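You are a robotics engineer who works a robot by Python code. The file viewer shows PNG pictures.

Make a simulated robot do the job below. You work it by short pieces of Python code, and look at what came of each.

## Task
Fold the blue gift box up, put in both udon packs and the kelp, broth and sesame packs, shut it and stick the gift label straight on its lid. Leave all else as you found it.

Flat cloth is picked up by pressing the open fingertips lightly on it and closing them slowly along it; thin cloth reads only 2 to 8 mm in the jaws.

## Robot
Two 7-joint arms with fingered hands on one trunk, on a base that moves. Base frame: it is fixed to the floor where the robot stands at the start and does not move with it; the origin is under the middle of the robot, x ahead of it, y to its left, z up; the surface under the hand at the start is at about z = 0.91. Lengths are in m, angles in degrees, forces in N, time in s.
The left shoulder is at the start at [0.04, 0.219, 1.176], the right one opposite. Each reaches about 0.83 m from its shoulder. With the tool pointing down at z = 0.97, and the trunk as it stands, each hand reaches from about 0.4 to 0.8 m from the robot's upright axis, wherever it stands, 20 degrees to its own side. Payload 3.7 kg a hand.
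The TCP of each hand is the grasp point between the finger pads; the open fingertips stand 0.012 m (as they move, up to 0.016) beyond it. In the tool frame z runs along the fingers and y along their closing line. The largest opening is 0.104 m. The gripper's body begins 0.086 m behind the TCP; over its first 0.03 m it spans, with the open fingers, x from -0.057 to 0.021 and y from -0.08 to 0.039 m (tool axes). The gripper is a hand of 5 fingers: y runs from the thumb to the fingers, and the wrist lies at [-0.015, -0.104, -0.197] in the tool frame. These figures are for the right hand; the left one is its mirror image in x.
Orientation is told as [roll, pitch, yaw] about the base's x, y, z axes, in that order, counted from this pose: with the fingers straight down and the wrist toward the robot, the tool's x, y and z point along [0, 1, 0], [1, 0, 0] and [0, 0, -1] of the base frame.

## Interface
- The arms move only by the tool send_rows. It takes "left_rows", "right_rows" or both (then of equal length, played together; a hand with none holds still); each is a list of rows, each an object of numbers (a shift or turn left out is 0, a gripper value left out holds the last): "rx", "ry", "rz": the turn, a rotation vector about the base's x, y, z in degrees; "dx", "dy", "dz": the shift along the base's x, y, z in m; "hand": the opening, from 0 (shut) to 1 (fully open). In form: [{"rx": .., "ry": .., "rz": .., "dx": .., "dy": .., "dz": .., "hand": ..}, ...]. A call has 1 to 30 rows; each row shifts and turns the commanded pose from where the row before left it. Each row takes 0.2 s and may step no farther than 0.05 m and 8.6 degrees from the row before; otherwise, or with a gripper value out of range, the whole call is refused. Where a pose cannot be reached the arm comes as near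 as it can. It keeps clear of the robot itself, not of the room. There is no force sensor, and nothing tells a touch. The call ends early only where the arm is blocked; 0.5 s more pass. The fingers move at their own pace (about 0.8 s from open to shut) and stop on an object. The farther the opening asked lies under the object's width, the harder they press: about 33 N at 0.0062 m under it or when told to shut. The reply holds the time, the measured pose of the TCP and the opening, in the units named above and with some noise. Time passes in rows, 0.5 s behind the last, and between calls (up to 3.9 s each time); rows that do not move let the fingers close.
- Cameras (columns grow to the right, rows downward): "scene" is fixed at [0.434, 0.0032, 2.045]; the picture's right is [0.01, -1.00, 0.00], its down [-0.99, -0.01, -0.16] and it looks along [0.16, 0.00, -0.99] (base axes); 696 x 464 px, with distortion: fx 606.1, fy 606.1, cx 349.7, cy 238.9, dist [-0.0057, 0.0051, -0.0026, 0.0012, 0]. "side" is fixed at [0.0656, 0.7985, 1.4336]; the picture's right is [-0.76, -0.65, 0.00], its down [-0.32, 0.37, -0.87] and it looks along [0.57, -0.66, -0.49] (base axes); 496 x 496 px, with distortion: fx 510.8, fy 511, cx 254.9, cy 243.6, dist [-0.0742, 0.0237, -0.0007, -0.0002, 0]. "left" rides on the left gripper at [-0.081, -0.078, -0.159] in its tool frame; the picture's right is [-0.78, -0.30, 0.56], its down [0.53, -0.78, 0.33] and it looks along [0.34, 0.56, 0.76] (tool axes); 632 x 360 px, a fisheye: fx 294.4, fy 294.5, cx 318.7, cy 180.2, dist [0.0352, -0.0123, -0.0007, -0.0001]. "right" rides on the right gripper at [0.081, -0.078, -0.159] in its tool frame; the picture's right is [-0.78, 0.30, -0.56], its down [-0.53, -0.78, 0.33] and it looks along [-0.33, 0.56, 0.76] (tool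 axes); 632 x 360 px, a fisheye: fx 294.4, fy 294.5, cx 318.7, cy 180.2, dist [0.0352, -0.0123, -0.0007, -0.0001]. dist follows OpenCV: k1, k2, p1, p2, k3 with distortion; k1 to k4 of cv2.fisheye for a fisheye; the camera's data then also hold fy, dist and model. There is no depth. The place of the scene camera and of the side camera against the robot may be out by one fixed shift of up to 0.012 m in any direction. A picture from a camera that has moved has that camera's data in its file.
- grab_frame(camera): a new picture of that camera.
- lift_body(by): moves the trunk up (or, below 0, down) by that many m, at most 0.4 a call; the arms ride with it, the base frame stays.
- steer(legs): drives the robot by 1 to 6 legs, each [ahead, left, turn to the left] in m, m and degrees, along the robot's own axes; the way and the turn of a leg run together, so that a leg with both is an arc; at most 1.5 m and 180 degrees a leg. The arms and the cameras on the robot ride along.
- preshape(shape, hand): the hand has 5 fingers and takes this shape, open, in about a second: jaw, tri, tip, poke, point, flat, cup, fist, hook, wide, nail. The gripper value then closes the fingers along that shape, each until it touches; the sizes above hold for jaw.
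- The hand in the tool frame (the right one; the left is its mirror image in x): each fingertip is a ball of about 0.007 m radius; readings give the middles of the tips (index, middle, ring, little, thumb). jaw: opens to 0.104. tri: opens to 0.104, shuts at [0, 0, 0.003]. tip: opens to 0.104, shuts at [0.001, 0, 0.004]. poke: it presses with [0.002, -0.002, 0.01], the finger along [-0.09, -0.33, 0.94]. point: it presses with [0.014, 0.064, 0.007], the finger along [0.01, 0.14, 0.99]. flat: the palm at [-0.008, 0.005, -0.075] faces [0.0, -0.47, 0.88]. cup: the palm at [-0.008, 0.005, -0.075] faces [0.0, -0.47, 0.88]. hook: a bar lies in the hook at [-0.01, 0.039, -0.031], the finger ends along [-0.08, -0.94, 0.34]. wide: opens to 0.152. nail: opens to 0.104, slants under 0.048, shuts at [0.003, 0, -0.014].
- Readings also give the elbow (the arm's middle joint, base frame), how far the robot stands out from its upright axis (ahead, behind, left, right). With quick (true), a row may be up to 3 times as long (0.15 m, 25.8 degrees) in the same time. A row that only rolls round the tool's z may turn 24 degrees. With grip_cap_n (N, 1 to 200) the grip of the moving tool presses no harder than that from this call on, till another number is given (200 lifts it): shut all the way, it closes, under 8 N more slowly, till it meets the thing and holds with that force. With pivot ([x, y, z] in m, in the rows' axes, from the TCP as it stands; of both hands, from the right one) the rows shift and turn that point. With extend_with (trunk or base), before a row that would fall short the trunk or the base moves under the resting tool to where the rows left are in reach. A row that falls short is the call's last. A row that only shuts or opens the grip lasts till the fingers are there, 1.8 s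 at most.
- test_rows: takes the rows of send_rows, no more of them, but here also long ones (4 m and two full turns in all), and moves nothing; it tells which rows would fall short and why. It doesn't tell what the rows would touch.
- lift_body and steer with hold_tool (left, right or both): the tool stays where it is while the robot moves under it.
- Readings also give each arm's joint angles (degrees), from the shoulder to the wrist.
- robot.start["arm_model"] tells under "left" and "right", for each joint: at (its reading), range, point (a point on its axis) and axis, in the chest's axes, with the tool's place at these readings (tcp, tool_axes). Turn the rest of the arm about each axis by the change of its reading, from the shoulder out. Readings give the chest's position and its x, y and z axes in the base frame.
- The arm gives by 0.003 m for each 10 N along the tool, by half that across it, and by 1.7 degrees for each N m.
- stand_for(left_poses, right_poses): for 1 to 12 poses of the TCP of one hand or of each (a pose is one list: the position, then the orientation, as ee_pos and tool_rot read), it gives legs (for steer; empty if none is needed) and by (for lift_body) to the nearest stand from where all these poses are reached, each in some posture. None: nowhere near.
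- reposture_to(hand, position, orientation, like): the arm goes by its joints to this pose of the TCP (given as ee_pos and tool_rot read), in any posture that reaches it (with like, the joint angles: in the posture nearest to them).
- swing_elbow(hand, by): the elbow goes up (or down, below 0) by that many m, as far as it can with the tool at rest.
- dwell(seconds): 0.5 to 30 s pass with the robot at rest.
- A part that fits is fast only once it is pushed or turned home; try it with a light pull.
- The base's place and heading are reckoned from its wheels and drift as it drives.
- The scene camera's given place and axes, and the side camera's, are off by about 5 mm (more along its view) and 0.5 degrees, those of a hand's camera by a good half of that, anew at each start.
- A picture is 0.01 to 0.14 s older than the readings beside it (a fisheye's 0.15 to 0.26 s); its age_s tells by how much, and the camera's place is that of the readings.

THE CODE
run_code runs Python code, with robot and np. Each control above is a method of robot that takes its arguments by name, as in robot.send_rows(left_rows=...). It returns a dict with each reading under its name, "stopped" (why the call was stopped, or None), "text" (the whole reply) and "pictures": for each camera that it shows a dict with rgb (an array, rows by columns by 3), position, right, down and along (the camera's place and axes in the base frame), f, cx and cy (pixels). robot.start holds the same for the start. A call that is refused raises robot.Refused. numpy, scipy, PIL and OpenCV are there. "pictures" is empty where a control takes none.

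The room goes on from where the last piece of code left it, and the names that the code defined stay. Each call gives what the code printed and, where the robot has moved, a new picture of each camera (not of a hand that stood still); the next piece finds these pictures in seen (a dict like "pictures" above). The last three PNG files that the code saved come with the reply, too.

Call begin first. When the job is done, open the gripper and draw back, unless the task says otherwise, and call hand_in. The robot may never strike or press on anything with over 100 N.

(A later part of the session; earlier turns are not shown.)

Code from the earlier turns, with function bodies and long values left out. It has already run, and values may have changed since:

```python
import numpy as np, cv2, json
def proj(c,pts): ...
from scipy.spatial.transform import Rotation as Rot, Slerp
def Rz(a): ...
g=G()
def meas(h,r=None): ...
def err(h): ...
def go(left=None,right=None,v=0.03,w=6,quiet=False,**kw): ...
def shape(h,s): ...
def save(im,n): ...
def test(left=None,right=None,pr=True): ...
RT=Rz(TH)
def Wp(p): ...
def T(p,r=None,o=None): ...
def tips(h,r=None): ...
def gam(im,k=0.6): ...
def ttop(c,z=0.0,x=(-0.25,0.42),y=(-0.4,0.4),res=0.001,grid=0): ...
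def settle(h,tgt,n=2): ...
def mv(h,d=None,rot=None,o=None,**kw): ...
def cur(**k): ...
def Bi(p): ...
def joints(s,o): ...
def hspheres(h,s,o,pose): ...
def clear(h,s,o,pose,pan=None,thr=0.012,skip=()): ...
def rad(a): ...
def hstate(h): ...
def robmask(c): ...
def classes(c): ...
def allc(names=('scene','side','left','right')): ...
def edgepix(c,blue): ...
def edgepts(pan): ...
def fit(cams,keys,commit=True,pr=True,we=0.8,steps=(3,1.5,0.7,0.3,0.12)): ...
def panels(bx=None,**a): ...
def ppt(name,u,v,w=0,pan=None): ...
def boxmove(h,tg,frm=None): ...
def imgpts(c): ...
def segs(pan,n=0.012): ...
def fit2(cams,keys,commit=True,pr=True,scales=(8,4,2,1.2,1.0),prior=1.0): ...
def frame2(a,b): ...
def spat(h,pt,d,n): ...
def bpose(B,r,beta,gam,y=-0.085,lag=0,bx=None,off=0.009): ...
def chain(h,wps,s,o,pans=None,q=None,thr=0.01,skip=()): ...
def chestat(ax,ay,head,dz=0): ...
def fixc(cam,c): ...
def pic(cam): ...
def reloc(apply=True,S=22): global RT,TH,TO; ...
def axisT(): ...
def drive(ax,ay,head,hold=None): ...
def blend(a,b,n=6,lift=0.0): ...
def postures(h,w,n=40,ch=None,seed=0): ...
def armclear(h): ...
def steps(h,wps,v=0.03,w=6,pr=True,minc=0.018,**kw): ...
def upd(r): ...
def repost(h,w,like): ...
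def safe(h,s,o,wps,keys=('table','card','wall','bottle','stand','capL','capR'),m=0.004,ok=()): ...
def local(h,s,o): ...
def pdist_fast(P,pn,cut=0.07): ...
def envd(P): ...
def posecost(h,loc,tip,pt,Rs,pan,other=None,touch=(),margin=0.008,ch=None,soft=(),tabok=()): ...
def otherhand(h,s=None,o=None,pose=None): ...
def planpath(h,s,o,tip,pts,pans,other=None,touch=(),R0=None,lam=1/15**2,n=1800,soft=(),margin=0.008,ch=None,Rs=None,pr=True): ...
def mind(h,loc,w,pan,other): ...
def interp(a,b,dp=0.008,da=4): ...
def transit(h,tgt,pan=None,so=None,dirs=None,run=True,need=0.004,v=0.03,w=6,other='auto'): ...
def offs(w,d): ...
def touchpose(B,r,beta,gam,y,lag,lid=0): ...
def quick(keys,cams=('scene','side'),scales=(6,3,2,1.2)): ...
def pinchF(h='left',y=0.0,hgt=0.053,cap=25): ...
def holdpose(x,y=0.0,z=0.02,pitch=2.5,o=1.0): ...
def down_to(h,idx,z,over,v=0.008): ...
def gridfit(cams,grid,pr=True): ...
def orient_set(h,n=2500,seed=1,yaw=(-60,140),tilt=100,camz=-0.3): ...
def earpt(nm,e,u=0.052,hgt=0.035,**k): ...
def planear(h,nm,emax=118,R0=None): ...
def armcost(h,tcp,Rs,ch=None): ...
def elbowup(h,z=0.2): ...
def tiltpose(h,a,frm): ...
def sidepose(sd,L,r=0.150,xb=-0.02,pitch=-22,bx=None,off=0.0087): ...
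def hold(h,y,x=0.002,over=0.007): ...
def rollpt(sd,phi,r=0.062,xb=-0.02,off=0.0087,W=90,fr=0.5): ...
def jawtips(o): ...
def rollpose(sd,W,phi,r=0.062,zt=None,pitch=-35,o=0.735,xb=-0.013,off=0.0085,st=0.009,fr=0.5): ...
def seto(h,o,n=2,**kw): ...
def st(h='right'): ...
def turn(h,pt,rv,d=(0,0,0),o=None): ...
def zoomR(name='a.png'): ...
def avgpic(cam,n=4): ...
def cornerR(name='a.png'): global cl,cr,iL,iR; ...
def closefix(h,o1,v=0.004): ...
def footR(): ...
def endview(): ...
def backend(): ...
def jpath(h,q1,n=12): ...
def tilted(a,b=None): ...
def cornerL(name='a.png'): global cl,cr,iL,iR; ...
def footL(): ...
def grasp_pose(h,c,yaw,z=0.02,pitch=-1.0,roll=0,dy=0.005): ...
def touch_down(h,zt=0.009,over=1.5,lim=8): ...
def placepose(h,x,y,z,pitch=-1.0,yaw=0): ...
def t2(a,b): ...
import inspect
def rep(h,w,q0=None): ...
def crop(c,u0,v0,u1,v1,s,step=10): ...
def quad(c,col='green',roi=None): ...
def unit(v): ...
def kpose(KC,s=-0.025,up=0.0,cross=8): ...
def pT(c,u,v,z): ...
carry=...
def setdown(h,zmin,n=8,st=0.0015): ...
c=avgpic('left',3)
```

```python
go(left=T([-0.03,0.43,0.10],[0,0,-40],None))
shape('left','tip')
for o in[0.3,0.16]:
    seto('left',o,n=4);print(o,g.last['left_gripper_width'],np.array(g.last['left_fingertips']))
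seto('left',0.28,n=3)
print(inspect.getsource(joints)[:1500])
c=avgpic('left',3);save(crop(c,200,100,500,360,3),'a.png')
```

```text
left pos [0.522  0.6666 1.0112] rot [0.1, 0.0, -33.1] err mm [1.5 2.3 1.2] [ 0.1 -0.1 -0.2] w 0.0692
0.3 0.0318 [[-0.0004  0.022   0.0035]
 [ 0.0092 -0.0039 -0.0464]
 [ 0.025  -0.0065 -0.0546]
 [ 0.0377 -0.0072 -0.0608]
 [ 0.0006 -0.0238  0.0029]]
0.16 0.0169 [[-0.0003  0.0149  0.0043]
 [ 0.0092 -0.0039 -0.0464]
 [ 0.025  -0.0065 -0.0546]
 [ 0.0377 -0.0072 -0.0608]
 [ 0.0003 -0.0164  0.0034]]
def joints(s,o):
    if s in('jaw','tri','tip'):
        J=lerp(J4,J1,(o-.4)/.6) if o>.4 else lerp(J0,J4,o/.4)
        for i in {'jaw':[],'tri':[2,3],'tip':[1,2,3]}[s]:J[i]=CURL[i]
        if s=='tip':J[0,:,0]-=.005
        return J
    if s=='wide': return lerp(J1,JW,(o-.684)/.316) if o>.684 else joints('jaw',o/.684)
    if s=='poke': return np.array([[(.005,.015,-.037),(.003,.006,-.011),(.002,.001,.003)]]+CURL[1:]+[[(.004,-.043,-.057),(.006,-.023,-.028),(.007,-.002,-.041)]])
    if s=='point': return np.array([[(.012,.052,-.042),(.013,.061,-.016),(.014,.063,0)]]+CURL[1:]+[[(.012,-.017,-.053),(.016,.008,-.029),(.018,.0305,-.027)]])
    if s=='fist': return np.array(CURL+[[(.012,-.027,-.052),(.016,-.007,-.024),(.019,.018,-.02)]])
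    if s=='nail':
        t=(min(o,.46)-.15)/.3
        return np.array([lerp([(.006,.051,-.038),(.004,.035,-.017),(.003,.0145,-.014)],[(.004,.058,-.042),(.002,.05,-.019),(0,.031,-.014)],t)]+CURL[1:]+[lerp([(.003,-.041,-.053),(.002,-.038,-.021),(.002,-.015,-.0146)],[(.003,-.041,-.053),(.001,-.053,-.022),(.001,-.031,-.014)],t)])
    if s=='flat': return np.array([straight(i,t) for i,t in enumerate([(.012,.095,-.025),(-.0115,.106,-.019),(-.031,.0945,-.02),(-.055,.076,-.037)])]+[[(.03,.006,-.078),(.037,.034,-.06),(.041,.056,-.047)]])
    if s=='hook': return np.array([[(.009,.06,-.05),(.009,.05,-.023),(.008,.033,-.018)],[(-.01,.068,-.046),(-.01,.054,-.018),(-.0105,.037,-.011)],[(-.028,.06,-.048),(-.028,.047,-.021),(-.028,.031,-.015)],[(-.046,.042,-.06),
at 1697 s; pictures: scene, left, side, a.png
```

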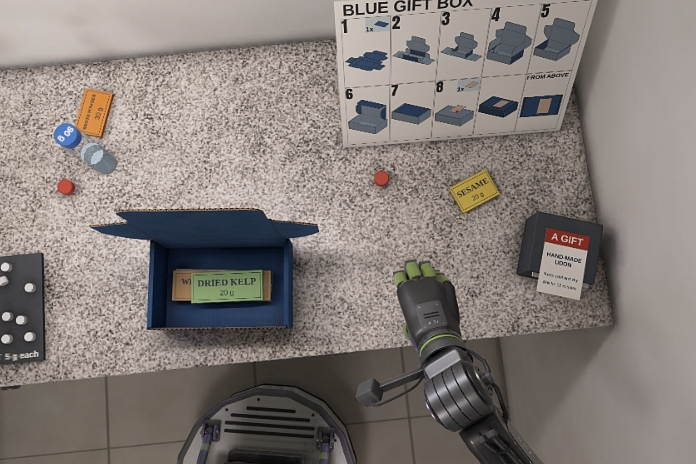

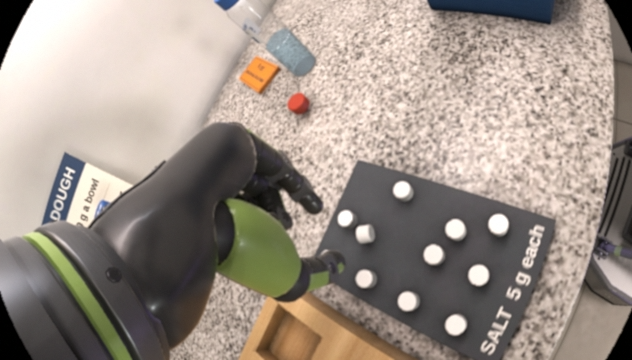

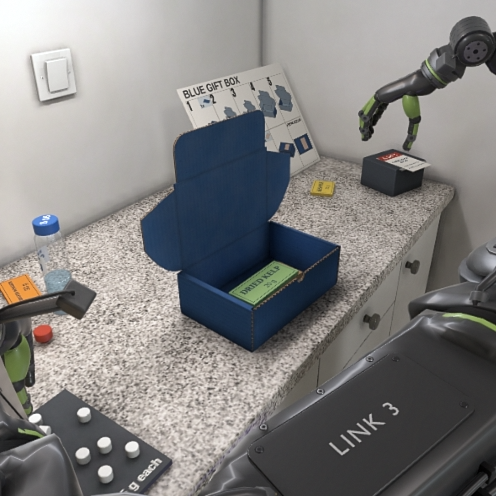

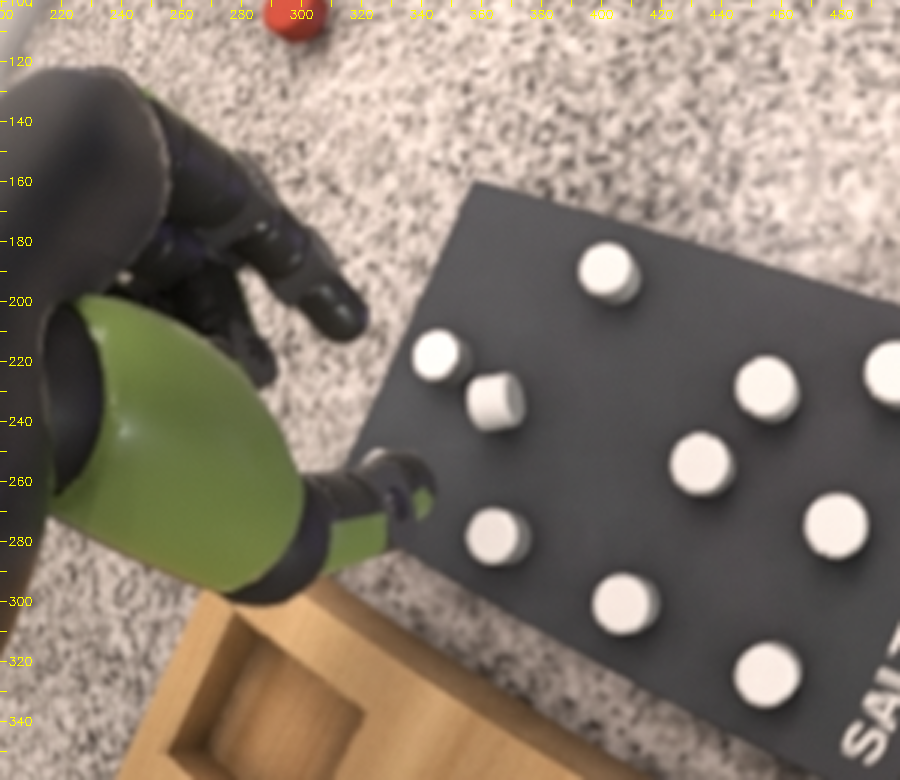

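```python
def Rx(a): return Rot.from_euler('x',a,degrees=True).as_matrix()
def Ry(a): return Rot.from_euler('y',a,degrees=True).as_matrix()
R00=np.array([[0,1,0],[1,0,0],[0,0,-1.]]).T
PC=np.array([0,-0.0008,0.0036])
def tpose(p,yaw,roll,pitch=-1.0,pt=PC):
    R=Rz(yaw)@Ry(pitch)@Rx(roll)@R00;return T(np.array(p,float)-R@pt,R,None)
def blobs(c,z):
    im=c['rgb'].astype(float);gy=im.min(2);m=(cv2.GaussianBlur(gy,(0,0),0.6)>125).astype(np.uint8)
    n,lab,stt,cen=cv2.connectedComponentsWithStats(m);out=[]
    for i in range(1,n):
        if 100<stt[i,4]<1500 and stt[i,4]>0.55*stt[i,2]*stt[i,3]:
            p=pT(c,*cen[i],z)
            if -0.14<p[0]<0.03 and 0.355<p[1]<0.48: out.append(p)
    return np.array(out)
print(blobs(c,0.0135).round(4))
TB=[-0.0154,0.4225,0.014]
for ro in[-15,0,30,50]:
    w=tpose(TB,-68,ro);print(ro,rep('left',w),clear('left','tip',0.28,w,None,thr=0.03,skip=()))
test(left=[tpose([-0.0154,0.4225,0.06],-68,-15),tpose(TB,-68,-15),tpose([-0.035,0.416,0.04],-68,15),tpose([-0.035,0.416,0.02],-68,50)])
im=c['rgb'].copy();s=4;im=crop(c,270,160,400,300,6)
for t in tips('left')[[0,4]]:
    uv=proj(c,Wp(t))[0];r=0.007/np.linalg.norm(Wp(t)-c['position'])*c['f']*6
    cv2.circle(im,(int((uv[0]-270+.5)*6),int((uv[1]-160+.5)*6)),int(r),(255,255,0),1)
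save(gam(im,0.7),'a.png')
```

```text
[[-0.031   0.3707  0.0135]
 [ 0.0139  0.4139  0.0135]
 [-0.122   0.3739  0.0135]
 [-0.0894  0.3887  0.0135]
 [-0.0121  0.4204  0.0135]
 [-0.0796  0.4144  0.0135]
 [-0.1209  0.4167  0.0135]
 [-0.0304  0.4577  0.0135]
 [-0.0754  0.4585  0.0135]
 [-0.1202  0.4592  0.0135]]
-15 (array([ 65.,  62., -71.,  53., 124., -81., -70.]), 0.0001, 'elbow', array([-0.282,  0.528,  0.252]), 'wrist', array([0.006, 0.546, 0.202]), 'margin', np.float64(34.0)) {'table': 'th3:7 idx3:7 idx2:22', 'tray0': 'idx3:-4 idx2:1 mid2:18', 'tray1': 'idx3:-14 th3:-4 idx2:1', 'tray2': 'th3:-16 th2:-1 ring3:19'}
0 (array([ 61.,  73., -71.,  74., 120., -62., -69.]), 0.0001, 'elbow', array([-0.328,  0.562,  0.268]), 'wrist', array([-0.042,  0.527,  0.213]), 'margin', np.float64(44.0)) {'table': 'th3:7 idx3:7 idx2:22', 'tray0': 'idx3:-5 idx2:0 mid2:20', 'tray1': 'idx3:-15 th3:-4 idx2:2', 'tray2': 'th3:-16 th2:-0 idx3:21'}
30 (array([ 56.,  87., -77., 102.,  99., -24., -63.]), 0.0002, 'elbow', array([-0.39 ,  0.592,  0.298]), 'wrist', array([-0.136,  0.488,  0.194]), 'margin', np.float64(42.0)) {'table': 'idx3:6 th3:6 idx2:19', 'tray0': 'idx3:-5 idx2:-4 idx1:14', 'tray1': 'idx3:-15 th3:-4 idx2:2', 'tray2': 'th3:-16 th2:-3 idx3:21'}
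50 (array([ 53.,  89., -86., 111.,  -9., -11.,  30.]), 0.0002, 'elbow', array([-0.405,  0.596,  0.303]), 'wrist', array([-0.189,  0.467,  0.153]), 'margin', np.float64(33.0)) {'table': 'idx3:6 th3:6 idx2:15', 'tray0': 'idx2:-8 idx3:-8 idx1:4', 'tray1': 'idx3:-15 th3:-4 idx2:-0', 'tray2': 'th3:-16 th2:-8 th1:11'}
every row is in reach
left fingertips at the last pose, as now bent (base frame): [[0.53, 0.63, 0.932], [0.488, 0.637, 0.971], [0.49, 0.642, 0.988], [0.492, 0.645, 1.001], [0.508, 0.668, 0.932]]
at 1697 s; pictures: scene, side, a.png
```

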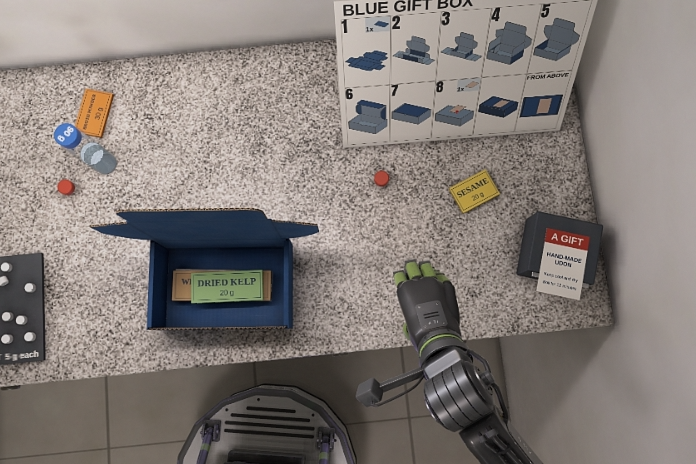

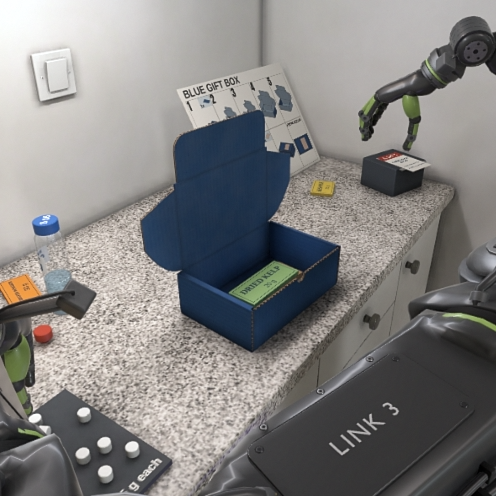

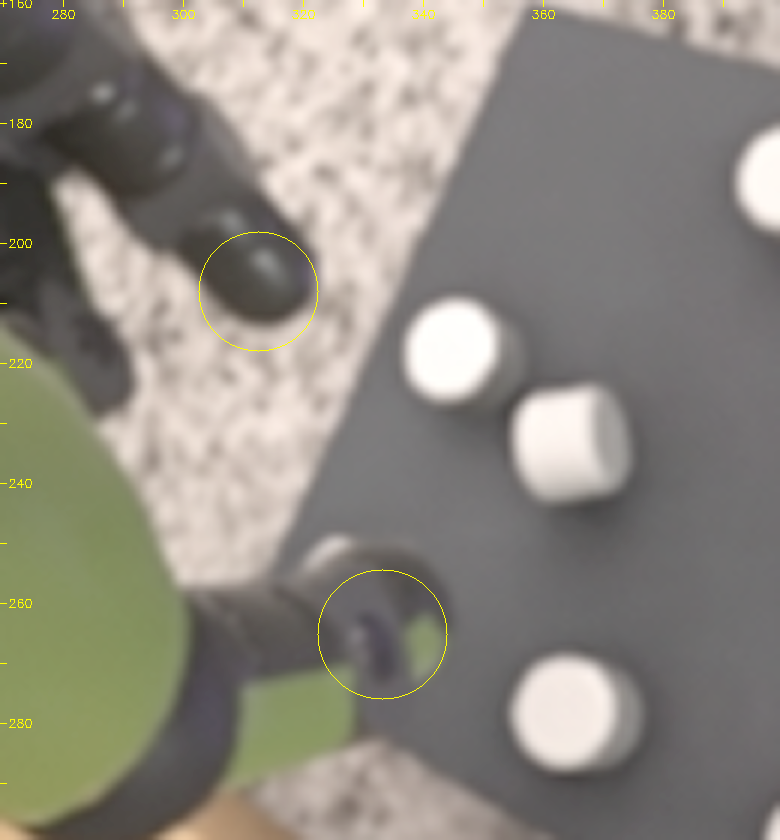

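```python
def blobs(c,z,dv=4.2,th=125):
    im=c['rgb'].astype(float);gy=im.min(2);m=(cv2.GaussianBlur(gy,(0,0),0.6)>th).astype(np.uint8)
    n,lab,stt,cen=cv2.connectedComponentsWithStats(m);out=[]
    for i in range(1,n):
        if 100<stt[i,4]<1500 and stt[i,4]>0.55*stt[i,2]*stt[i,3]:
            p=pT(c,cen[i][0],cen[i][1]+dv,z)
            if -0.14<p[0]<0.03 and 0.355<p[1]<0.48: out.append(p)
    return np.array(out)
def tipview(c,h='left',box=(270,160,420,320),s=6,pts=(),dv=4.2):
    im=gam(crop(c,*box,s),0.7)
    for t,r0,col in [(t,0.007,(255,255,0)) for t in tips(h)[[0,4]]]+[(np.array(p),r,(255,0,0)) for p,r in pts]:
        uv=proj(c,Wp(t))[0]-[0,dv];r=r0/np.linalg.norm(Wp(t)-c['position'])*c['f']*s
        cv2.circle(im,(int((uv[0]-box[0]+.5)*s),int((uv[1]-box[1]+.5)*s)),int(r),col,1)
    return im
TB=np.array([-0.015,0.4225,0.014])
w=tpose(TB+[0,0,0.025],-66,-15);steps('left',[tpose(TB+[0,0,0.06],-66,-15),w],v=0.02);settle('left',w)
c=avgpic('left',3);print(blobs(c,0.0135).round(4));print(tips('left')[[0,4]].round(4))
save(tipview(c,pts=[(TB,0.0095)]),'a.png')
```

```text
[ 72.  66. -71.  58. 124. -84. -62.] [-0.29  0.54  0.28] (np.float64(0.21), np.float64(0.931)) [ 1.7 -0.6  1.6] [-0.6  0.4 -0. ]
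[ 68.  64. -71.  57. 124. -81. -66.] [-0.29  0.53  0.27] (np.float64(0.176), np.float64(0.932)) [ 1.2 -1.4  0.2] [-0.1  0.3 -0. ]
[[-0.1231  0.3739  0.0135]
 [-0.032   0.371   0.0135]
 [-0.0906  0.3887  0.0135]
 [-0.1225  0.4163  0.0135]
 [-0.081   0.4144  0.0135]
 [ 0.0129  0.4142  0.0135]
 [-0.0139  0.4209  0.0135]
 [-0.1219  0.4591  0.0135]
 [-0.0326  0.4578  0.0135]
 [-0.0768  0.4584  0.0135]]
[[-0.0051  0.4021  0.0395]
 [-0.0233  0.4425  0.0396]]
at 1701 s; pictures: scene, left, side, a.png
```

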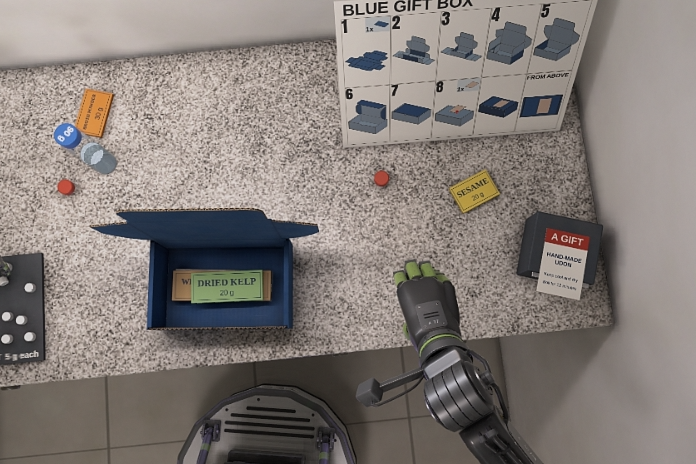

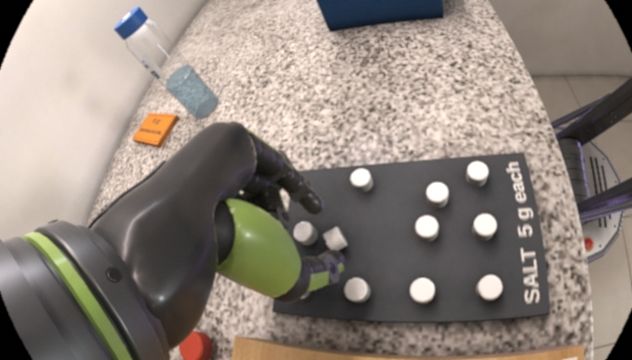

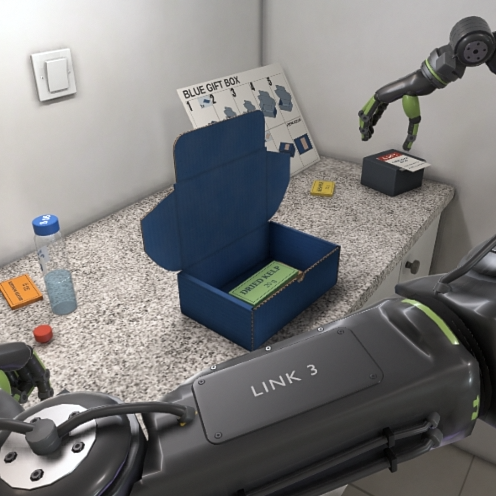

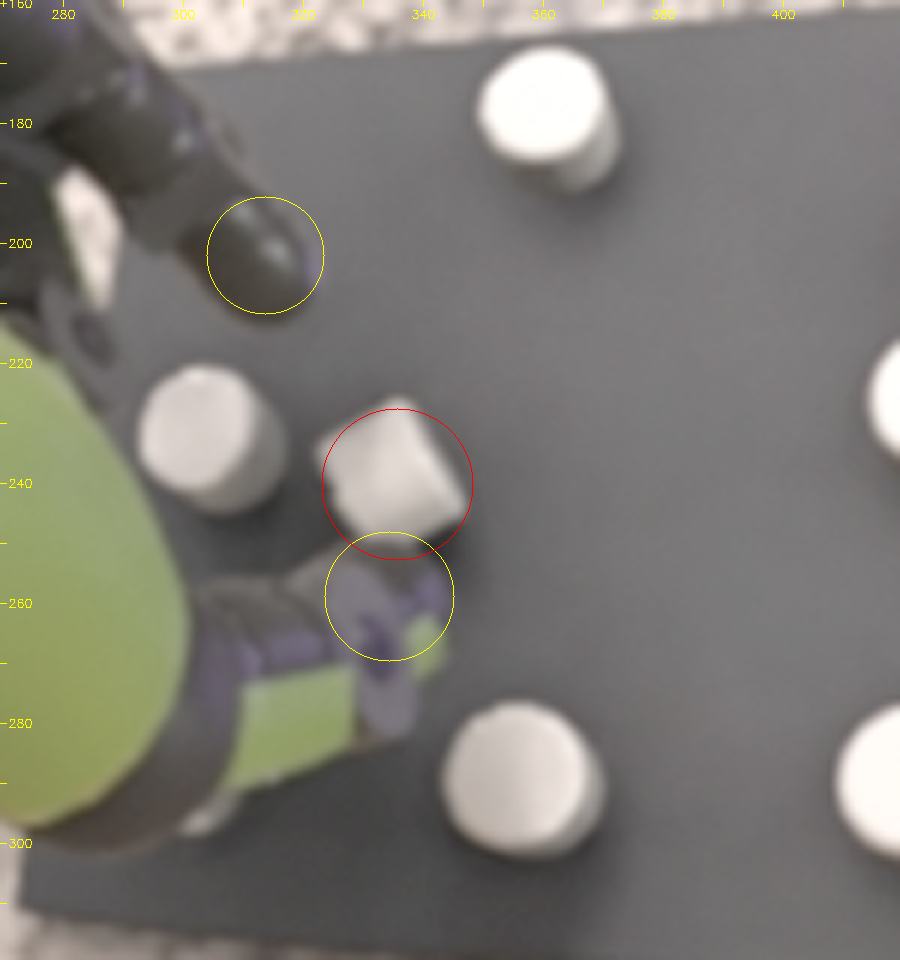

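```python
seto('left',0.245,n=3)
TB=np.array([-0.0142,0.4212,0.014])
w=tpose(TB+[0,0,0.010],-64,-15);go(left=w,v=0.006,quiet=True);settle('left',w)
print(tips('left')[[0,4]].round(4))
e0=(err('left')[0]@RT)[2]
for i in range(7):
    mv('left',[0,0,-0.0015],quiet=True);t=tips('left')[[0,4]];e=(err('left')[0]@RT)[2]-e0;print(t.round(4).ravel(),round(e,1))
    if t[:,2].min()<0.0135 or (e>2.5 and t[:,2].min()<0.016): break
c=avgpic('left',3);save(tipview(c,pts=[(TB,0.0095)]),'a.png')
```

```text
[[-0.0024  0.4027  0.0223]
 [-0.0198  0.4405  0.0229]]
[-0.0041  0.4033  0.021  -0.0214  0.441   0.0216] 0.2
[-0.0023  0.403   0.0204 -0.0196  0.4407  0.021 ] 1.1
[-0.0032  0.4038  0.0192 -0.0206  0.4415  0.0198] 1.4
[-0.005   0.4028  0.0174 -0.0224  0.4405  0.018 ] 1.1
[-0.0049  0.4031  0.0172 -0.0223  0.4408  0.0178] 2.4
[-0.0047  0.4031  0.0171 -0.0221  0.4408  0.0177] 3.8
[-0.0046  0.4028  0.017  -0.022   0.4405  0.0177] 5.3
at 1708 s; pictures: scene, left, side, a.png
```

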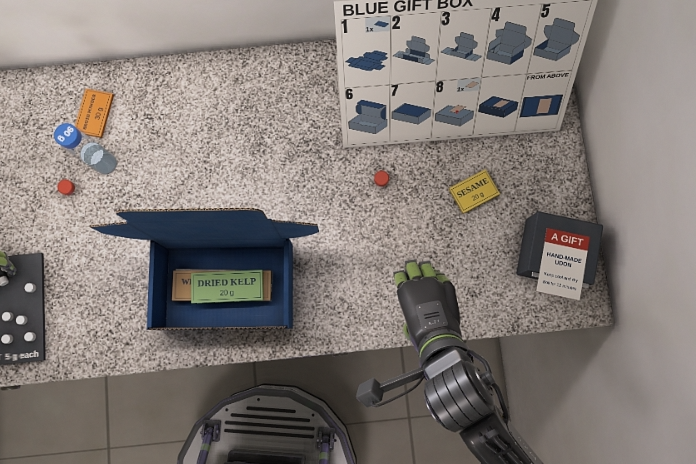

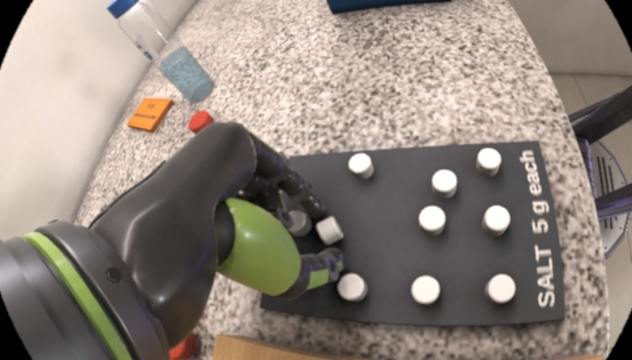

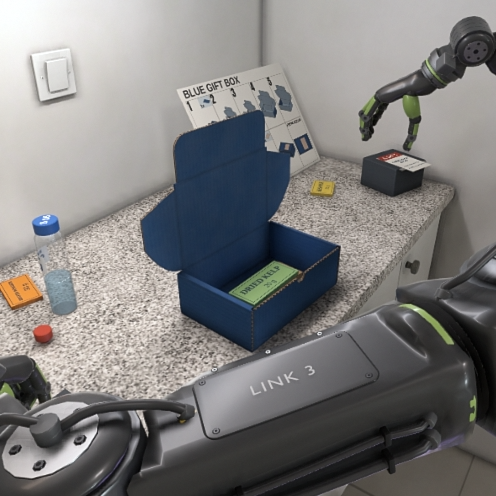

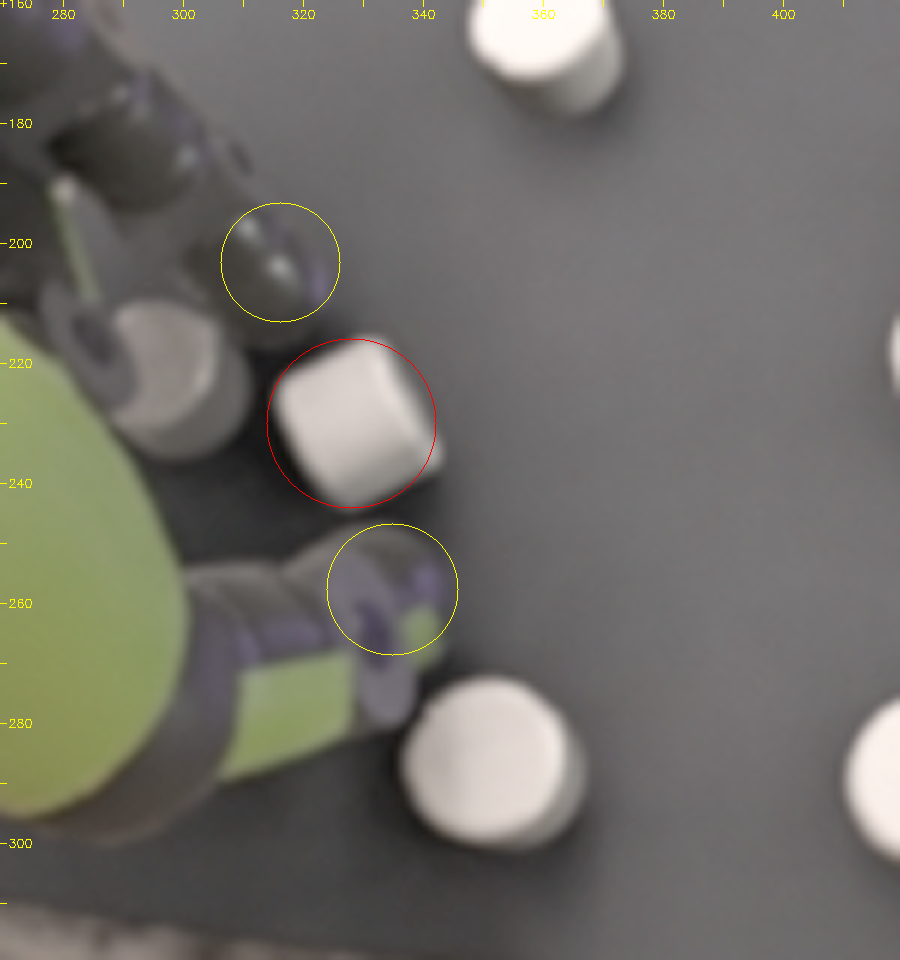

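```python
mv('left',[-0.0012,-0.0008,0.0048],quiet=True,v=0.004)
print(tips('left')[[0,4]].round(4),(err('left')[0]@RT).round(1))
seto('left',0.0,n=8,grip_cap_n=5)
print(g.last['left_gripper_width'],tips('left')[[0,4]].round(4))
c0=pic('left');a=tipview(c0,box=(280,180,380,300))
mv('left',[-0.003,-0.001,0.008],quiet=True,v=0.004);mv('left',[-0.008,-0.002,0.012],quiet=True,v=0.008)
print(g.last['left_gripper_width'],tips('left')[[0,4]].round(4))
c=pic('left');save(np.hstack([a,tipview(c,box=(280,180,380,300))]),'a.png')
```

```text
[[-0.0047  0.4023  0.0166]
 [-0.0221  0.4399  0.0175]] [1.7 0.  1. ]
0.008 [[-0.009   0.4086  0.0171]
 [-0.02    0.4331  0.017 ]]
0.0082 [[-0.018   0.406   0.0374]
 [-0.0291  0.4305  0.0373]]
at 1713 s; pictures: scene, left, side, a.png
```

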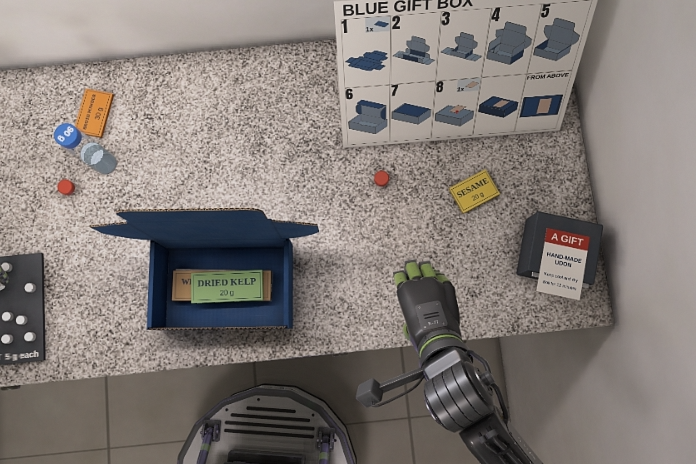

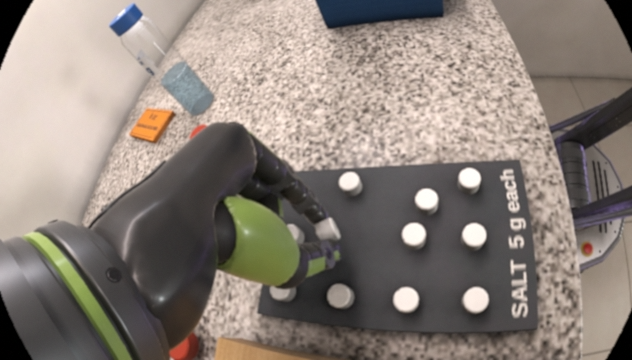

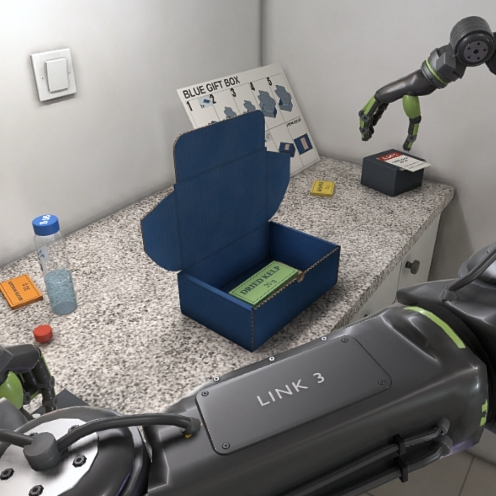

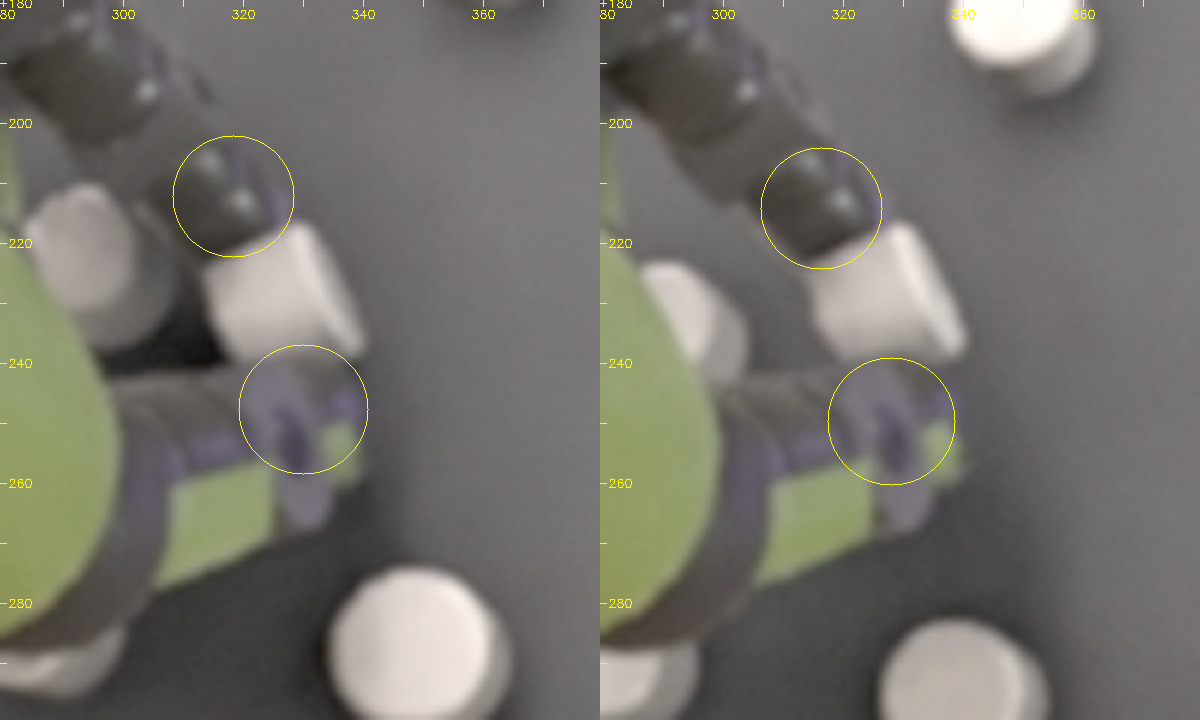

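```python
TABS=[(-0.1231,0.3739),(-0.033,0.371),(-0.0906,0.3887),(-0.1225,0.4163),(-0.081,0.4144),(0.0115,0.4142),(-0.1219,0.4591),(-0.0335,0.4578),(-0.0775,0.4584),(0.0115,0.4575)]
def tabclear(w,o=0.2):
    P,Rr,N=hspheres('left','tip',o,w);best=(9,None)
    for t in TABS:
        dr=np.maximum(np.hypot(P[:,0]-t[0],P[:,1]-t[1])-0.0085,0);dz=np.maximum(P[:,2]-0.023,0);d=np.hypot(dr,dz)-Rr
        if d.min()<best[0]: best=(round(d.min(),4),t,N[d.argmin()])
    return best,{n:round((P[:,2]-Rr)[N==n].min(),3) for n in('cam','wr','th1','idx1','th2','idx2')}
HOME=np.array([-0.0335,0.4145,0.018])
for yw,ro in[(-64,45),(-64,50),(-80,50),(-50,50),(-40,50),(-90,50)]:
    w=tpose(HOME,yw,ro);print(yw,ro,tabclear(w,0.26),rep('left',w)[0])
steps('left',[tpose(HOME+[0,0,0.022],-64,5),tpose(HOME+[0,0,0.022],-64,25)],w=5)
print(g.last['left_gripper_width'])
save(tipview(pic('left'),box=(280,180,380,300)),'a.png')
```

```text
-64 45 ((np.float64(-0.0018), (-0.033, 0.371), np.str_('idx2')), {'cam': np.float64(0.052), 'wr': np.float64(0.092), 'th1': np.float64(0.043), 'idx1': np.float64(0.038), 'th2': np.float64(0.024), 'idx2': np.float64(0.02)}) [ 61.  91. -91. 116.  15. -16.  12.]
-64 50 ((np.float64(-0.0029), (-0.033, 0.371), np.str_('idx2')), {'cam': np.float64(0.036), 'wr': np.float64(0.084), 'th1': np.float64(0.04), 'idx1': np.float64(0.035), 'th2': np.float64(0.022), 'idx2': np.float64(0.019)}) [ 66.  91. -99. 117.  -8. -19.  30.]
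-80 50 ((np.float64(-0.0005), (-0.033, 0.371), np.str_('idx2')), {'cam': np.float64(0.036), 'wr': np.float64(0.084), 'th1': np.float64(0.04), 'idx1': np.float64(0.035), 'th2': np.float64(0.022), 'idx2': np.float64(0.019)}) [  81.   93. -112.  109.  160.   -5. -146.]
-50 50 ((np.float64(-0.0003), (-0.033, 0.371), np.str_('idx2')), {'cam': np.float64(0.036), 'wr': np.float64(0.084), 'th1': np.float64(0.04), 'idx1': np.float64(0.035), 'th2': np.float64(0.022), 'idx2': np.float64(0.019)}) [ 57.  87. -90. 122.  -4. -40.  33.]
-40 50 ((np.float64(0.0005), (-0.081, 0.4144), np.str_('th2')), {'cam': np.float64(0.036), 'wr': np.float64(0.084), 'th1': np.float64(0.04), 'idx1': np.float64(0.035), 'th2': np.float64(0.022), 'idx2': np.float64(0.019)}) [ 57.  82. -88. 123.  -0. -55.  36.]
-90 50 ((np.float64(0.0027), (-0.0335, 0.4578), np.str_('th3')), {'cam': np.float64(0.036), 'wr': np.float64(0.084), 'th1': np.float64(0.04), 'idx1': np.float64(0.035), 'th2': np.float64(0.022), 'idx2': np.float64(0.019)}) [  96.   93. -126.  103.  163.  -20. -154.]
[ 66.  82. -76.  90. 116. -53. -60.] [-0.36  0.58  0.29] (np.float64(0.188), np.float64(0.934)) [ 0.9 -1.6  2.5] [-0.   0.  -0.3]
[ 62.  90. -78. 107.  96. -31. -51.] [-0.4  0.6  0.3] (np.float64(0.174), np.float64(0.934)) [-0.5 -1.3  3. ] [-0.2 -0.1 -0.2]
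0.0082
at 1715 s; pictures: scene, left, side, a.png
```

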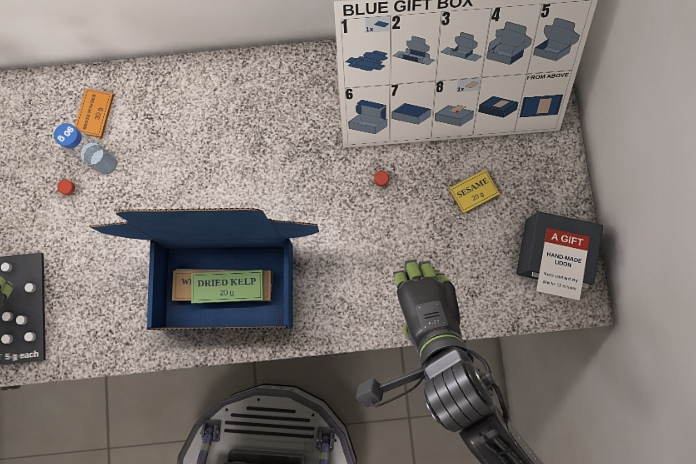

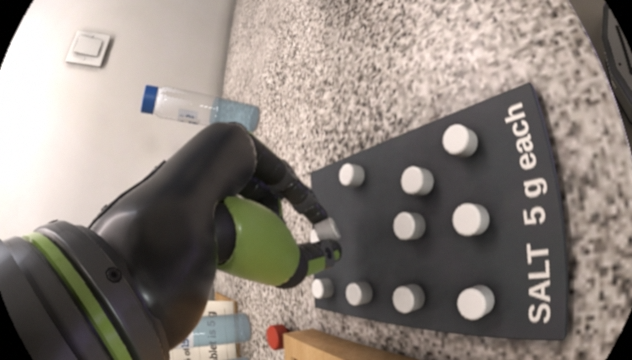

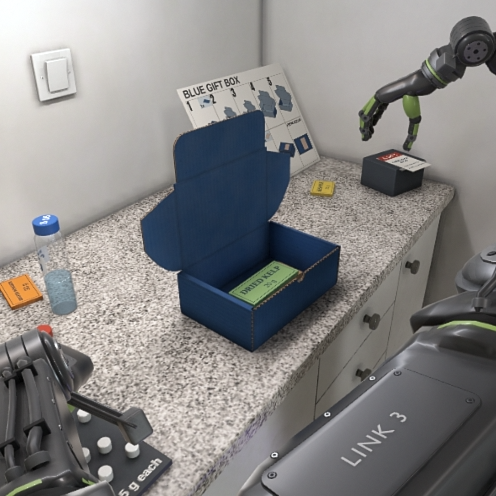

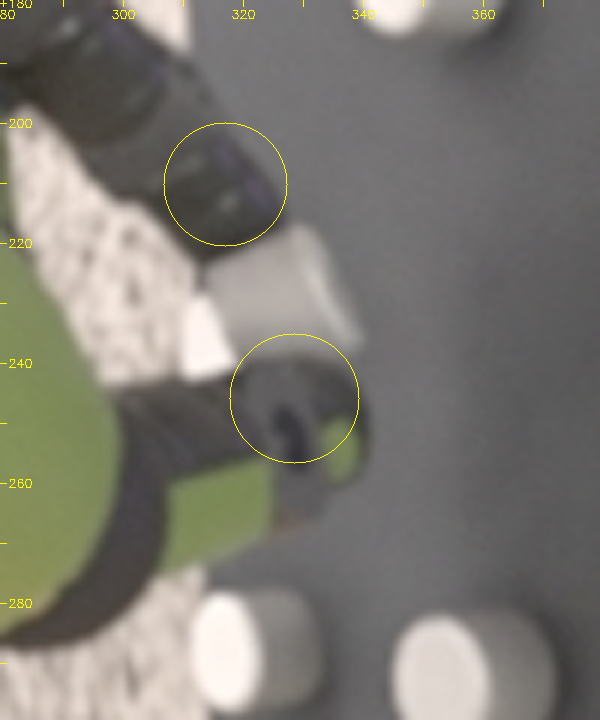

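```python
res=[]
for yw in[-90,-60,-50,-45,-40,-35,-30,-20]:
    for dx in[0,0.005,0.01,0.014]:
        for dy in[-0.004,0,0.004]:
            w=tpose(HOME+[dx,dy,0.001],yw,47);b=tabclear(w,0.21)[0];res.append((b[0],yw,dx,dy,b[1],b[2]))
for r in sorted(res,key=lambda r:-r[0])[:25]: print(r)
```

```text
(np.float64(0.009), -45, 0.014, -0.004, (-0.033, 0.371), np.str_('idx2'))
(np.float64(0.0089), -35, 0.01, -0.004, (0.0115, 0.4142), np.str_('idx3'))
(np.float64(0.0085), -40, 0.01, -0.004, (-0.033, 0.371), np.str_('idx2'))
(np.float64(0.0083), -40, 0.01, 0, (0.0115, 0.4142), np.str_('idx3'))
(np.float64(0.008), -50, 0.014, 0, (-0.033, 0.371), np.str_('idx2'))
(np.float64(0.008), -45, 0.01, 0.004, (0.0115, 0.4142), np.str_('idx3'))
(np.float64(0.0078), -20, 0.005, -0.004, (-0.081, 0.4144), np.str_('th2'))
(np.float64(0.0076), -45, 0.01, 0, (-0.033, 0.371), np.str_('idx2'))
(np.float64(0.0075), -50, 0.01, 0.004, (-0.033, 0.371), np.str_('idx2'))
(np.float64(0.0075), -40, 0.014, -0.004, (0.0115, 0.4142), np.str_('idx3'))
(np.float64(0.0074), -30, 0.01, -0.004, (0.0115, 0.4142), np.str_('idx3'))
(np.float64(0.007), -50, 0.014, -0.004, (-0.033, 0.371), np.str_('idx2'))
(np.float64(0.0069), -45, 0.005, 0.004, (-0.033, 0.371), np.str_('idx2'))
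(np.float64(0.0069), -40, 0.005, 0.004, (-0.081, 0.4144), np.str_('th2'))
(np.float64(0.0068), -35, 0.01, 0, (0.0115, 0.4142), np.str_('idx3'))
(np.float64(0.0067), -60, 0.014, 0.004, (-0.033, 0.371), np.str_('idx2'))
(np.float64(0.0066), -20, 0.005, 0, (-0.081, 0.4144), np.str_('th2'))
(np.float64(0.0065), -45, 0.014, 0, (0.0115, 0.4142), np.str_('idx3'))
(np.float64(0.0065), -40, 0.01, 0.004, (0.0115, 0.4142), np.str_('idx3'))
(np.float64(0.0063), -45, 0.01, -0.004, (-0.033, 0.371), np.str_('idx2'))
(np.float64(0.0063), -40, 0.005, 0, (-0.081, 0.4144), np.str_('th2'))
(np.float64(0.0063), -35, 0.005, 0.004, (-0.081, 0.4144), np.str_('th2'))
(np.float64(0.006), -50, 0.01, 0, (-0.033, 0.371), np.str_('idx2'))
(np.float64(0.006), -50, 0.014, 0.004, (0.0115, 0.4142), np.str_('idx3'))
(np.float64(0.006), -20, 0.005, 0.004, (-0.081, 0.4144), np.str_('th2'))
at 1715 s; pictures: none, as the robot has not moved
```

```python
PL=np.array([-0.026,0.4158,0.0])
steps('left',[tpose(PL+[0,0,0.042],-52,36),tpose(PL+[0,0,0.04],-42,48)],w=4,minc=0.015)
w=tpose(PL+[0,0,0.026],-42,48);go(left=w,v=0.005,quiet=True);settle('left',w)
print(tips('left')[[0,4]].round(4),g.last['left_gripper_width']);a=tipview(pic('left'),box=(280,180,380,300))
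e0=(err('left')[0]@RT)[2]
for i in range(7):
    mv('left',[0,0,-0.0015],quiet=True);t=tips('left')[[0,4]];e=(err('left')[0]@RT)[2]-e0;print(t.round(4).ravel(),round(e,1))
    if t[:,2].mean()<0.0192 or (e>2.5 and t[:,2].min()<0.022): break
save(np.hstack([a,tipview(pic('left'),box=(280,180,380,300))]),'a.png')
```

```text
[ 60.  90. -80. 117.  41. -31.   2.] [-0.4   0.59  0.31] (np.float64(0.16), np.float64(0.934)) [ 0.1 -2.2  0.8] [-0.   0.2  0.1]
[ 56.  85. -81. 124.   8. -49.  29.] [-0.39  0.59  0.29] (np.float64(0.132), np.float64(0.934)) [ 0.2 -1.7  2.2] [-0.2  0.1 -0.3]
[[-0.0145  0.4077  0.0249]
 [-0.036   0.4234  0.0242]] 0.0077
[-0.0144  0.4076  0.0239 -0.0347  0.4237  0.0244] 0.5
[-0.0157  0.4073  0.022  -0.036   0.4233  0.0225] 0.1
[-0.0146  0.4081  0.021  -0.0348  0.4242  0.0215] 0.6
[-0.0149  0.4084  0.0202 -0.0344  0.4245  0.0221] 1.3
[-0.0148  0.4074  0.0196 -0.0342  0.4236  0.0214] 2.1
[-0.014   0.4058  0.0156 -0.0332  0.4227  0.0187] 0.9
at 1724 s; pictures: scene, left, side, a.png
```

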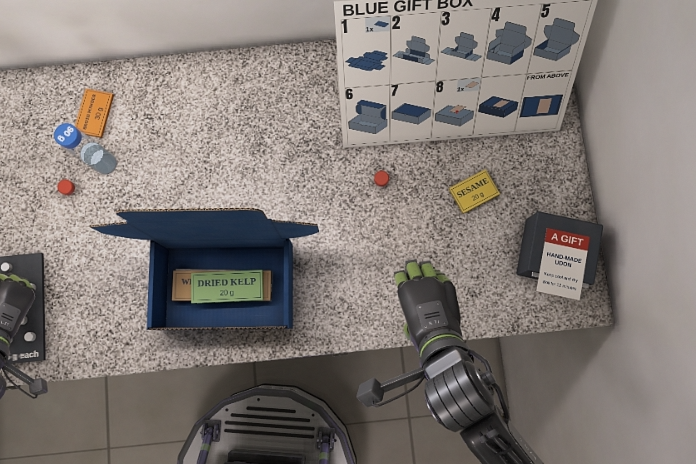

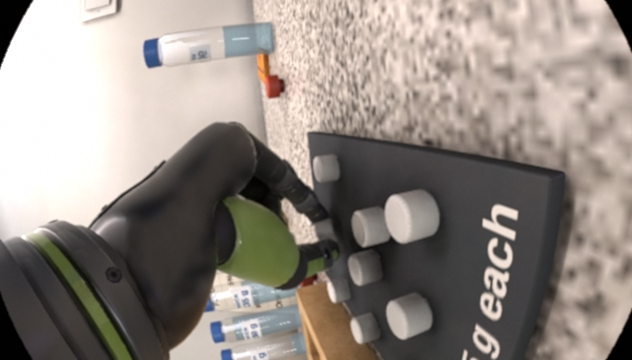

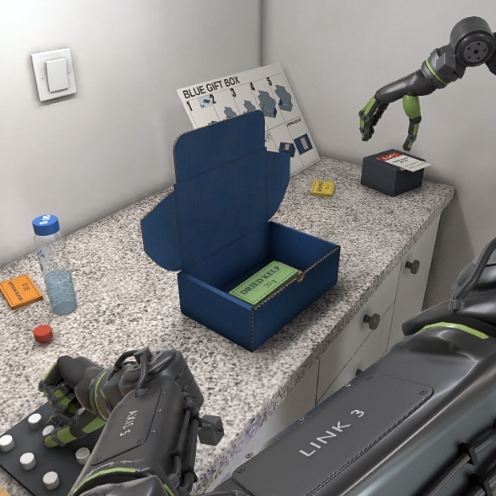

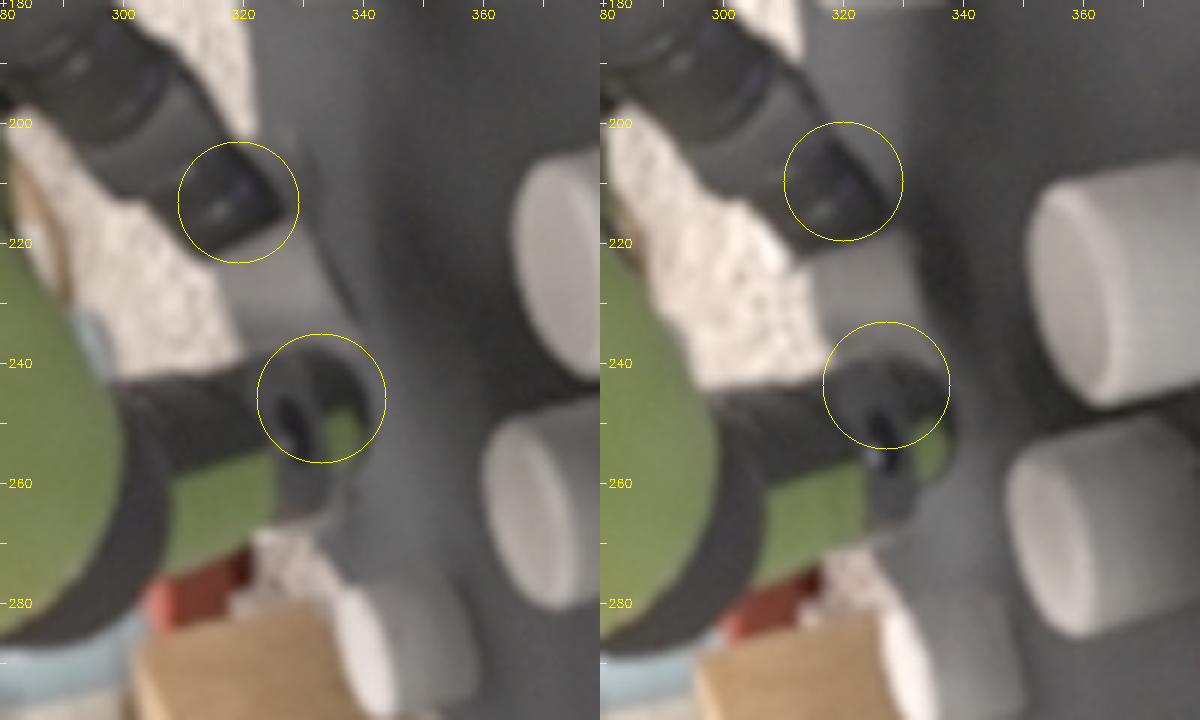

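```python
seto('left',0.25,n=5)
print(tips('left')[[0,4]].round(4))
mv('left',[0,0,0.03],v=0.006)
steps('left',[tpose([-0.04,0.41,0.07],-42,20),tpose([-0.06,0.42,0.07],-42,0)],minc=0.015)
c=avgpic('left',3);print(blobs(c,0.016).round(4));save(ttop(c,0.022,x=(-0.16,0.06),y=(0.32,0.51),res=0.00025,grid=0.05),'a.png')
```

```text
[[-0.01    0.4012  0.0163]
 [-0.0401  0.4292  0.0172]]
left pos [0.5265 0.6488 0.9579] rot [48.1, -0.9, -35.1] err mm [ 1.7 -0.2  0.9] [-0.   0.1 -0.2] w 0.0243
[ 63.  90. -73. 115.  68. -42.  -4.] [-0.4   0.6   0.31] (np.float64(0.209), np.float64(0.932)) [0.9 1.1 0.8] [-0.3 -0.2 -0.1]
[ 64.  90. -71. 102. 104. -47. -27.] [-0.41  0.6   0.31] (np.float64(0.216), np.float64(0.932)) [ 1.6 -1.2  1.9] [ 0.1 -0.1 -0. ]
[[-0.0345  0.3737  0.016 ]
 [-0.1235  0.3764  0.016 ]
 [ 0.0105  0.4181  0.016 ]
 [-0.0917  0.3911  0.016 ]
 [-0.0242  0.4204  0.016 ]
 [-0.0817  0.4163  0.016 ]
 [-0.1228  0.4182  0.016 ]
 [-0.0777  0.46    0.016 ]
 [-0.1224  0.4603  0.016 ]]
at 1730 s; pictures: scene, left, side, a.png
```

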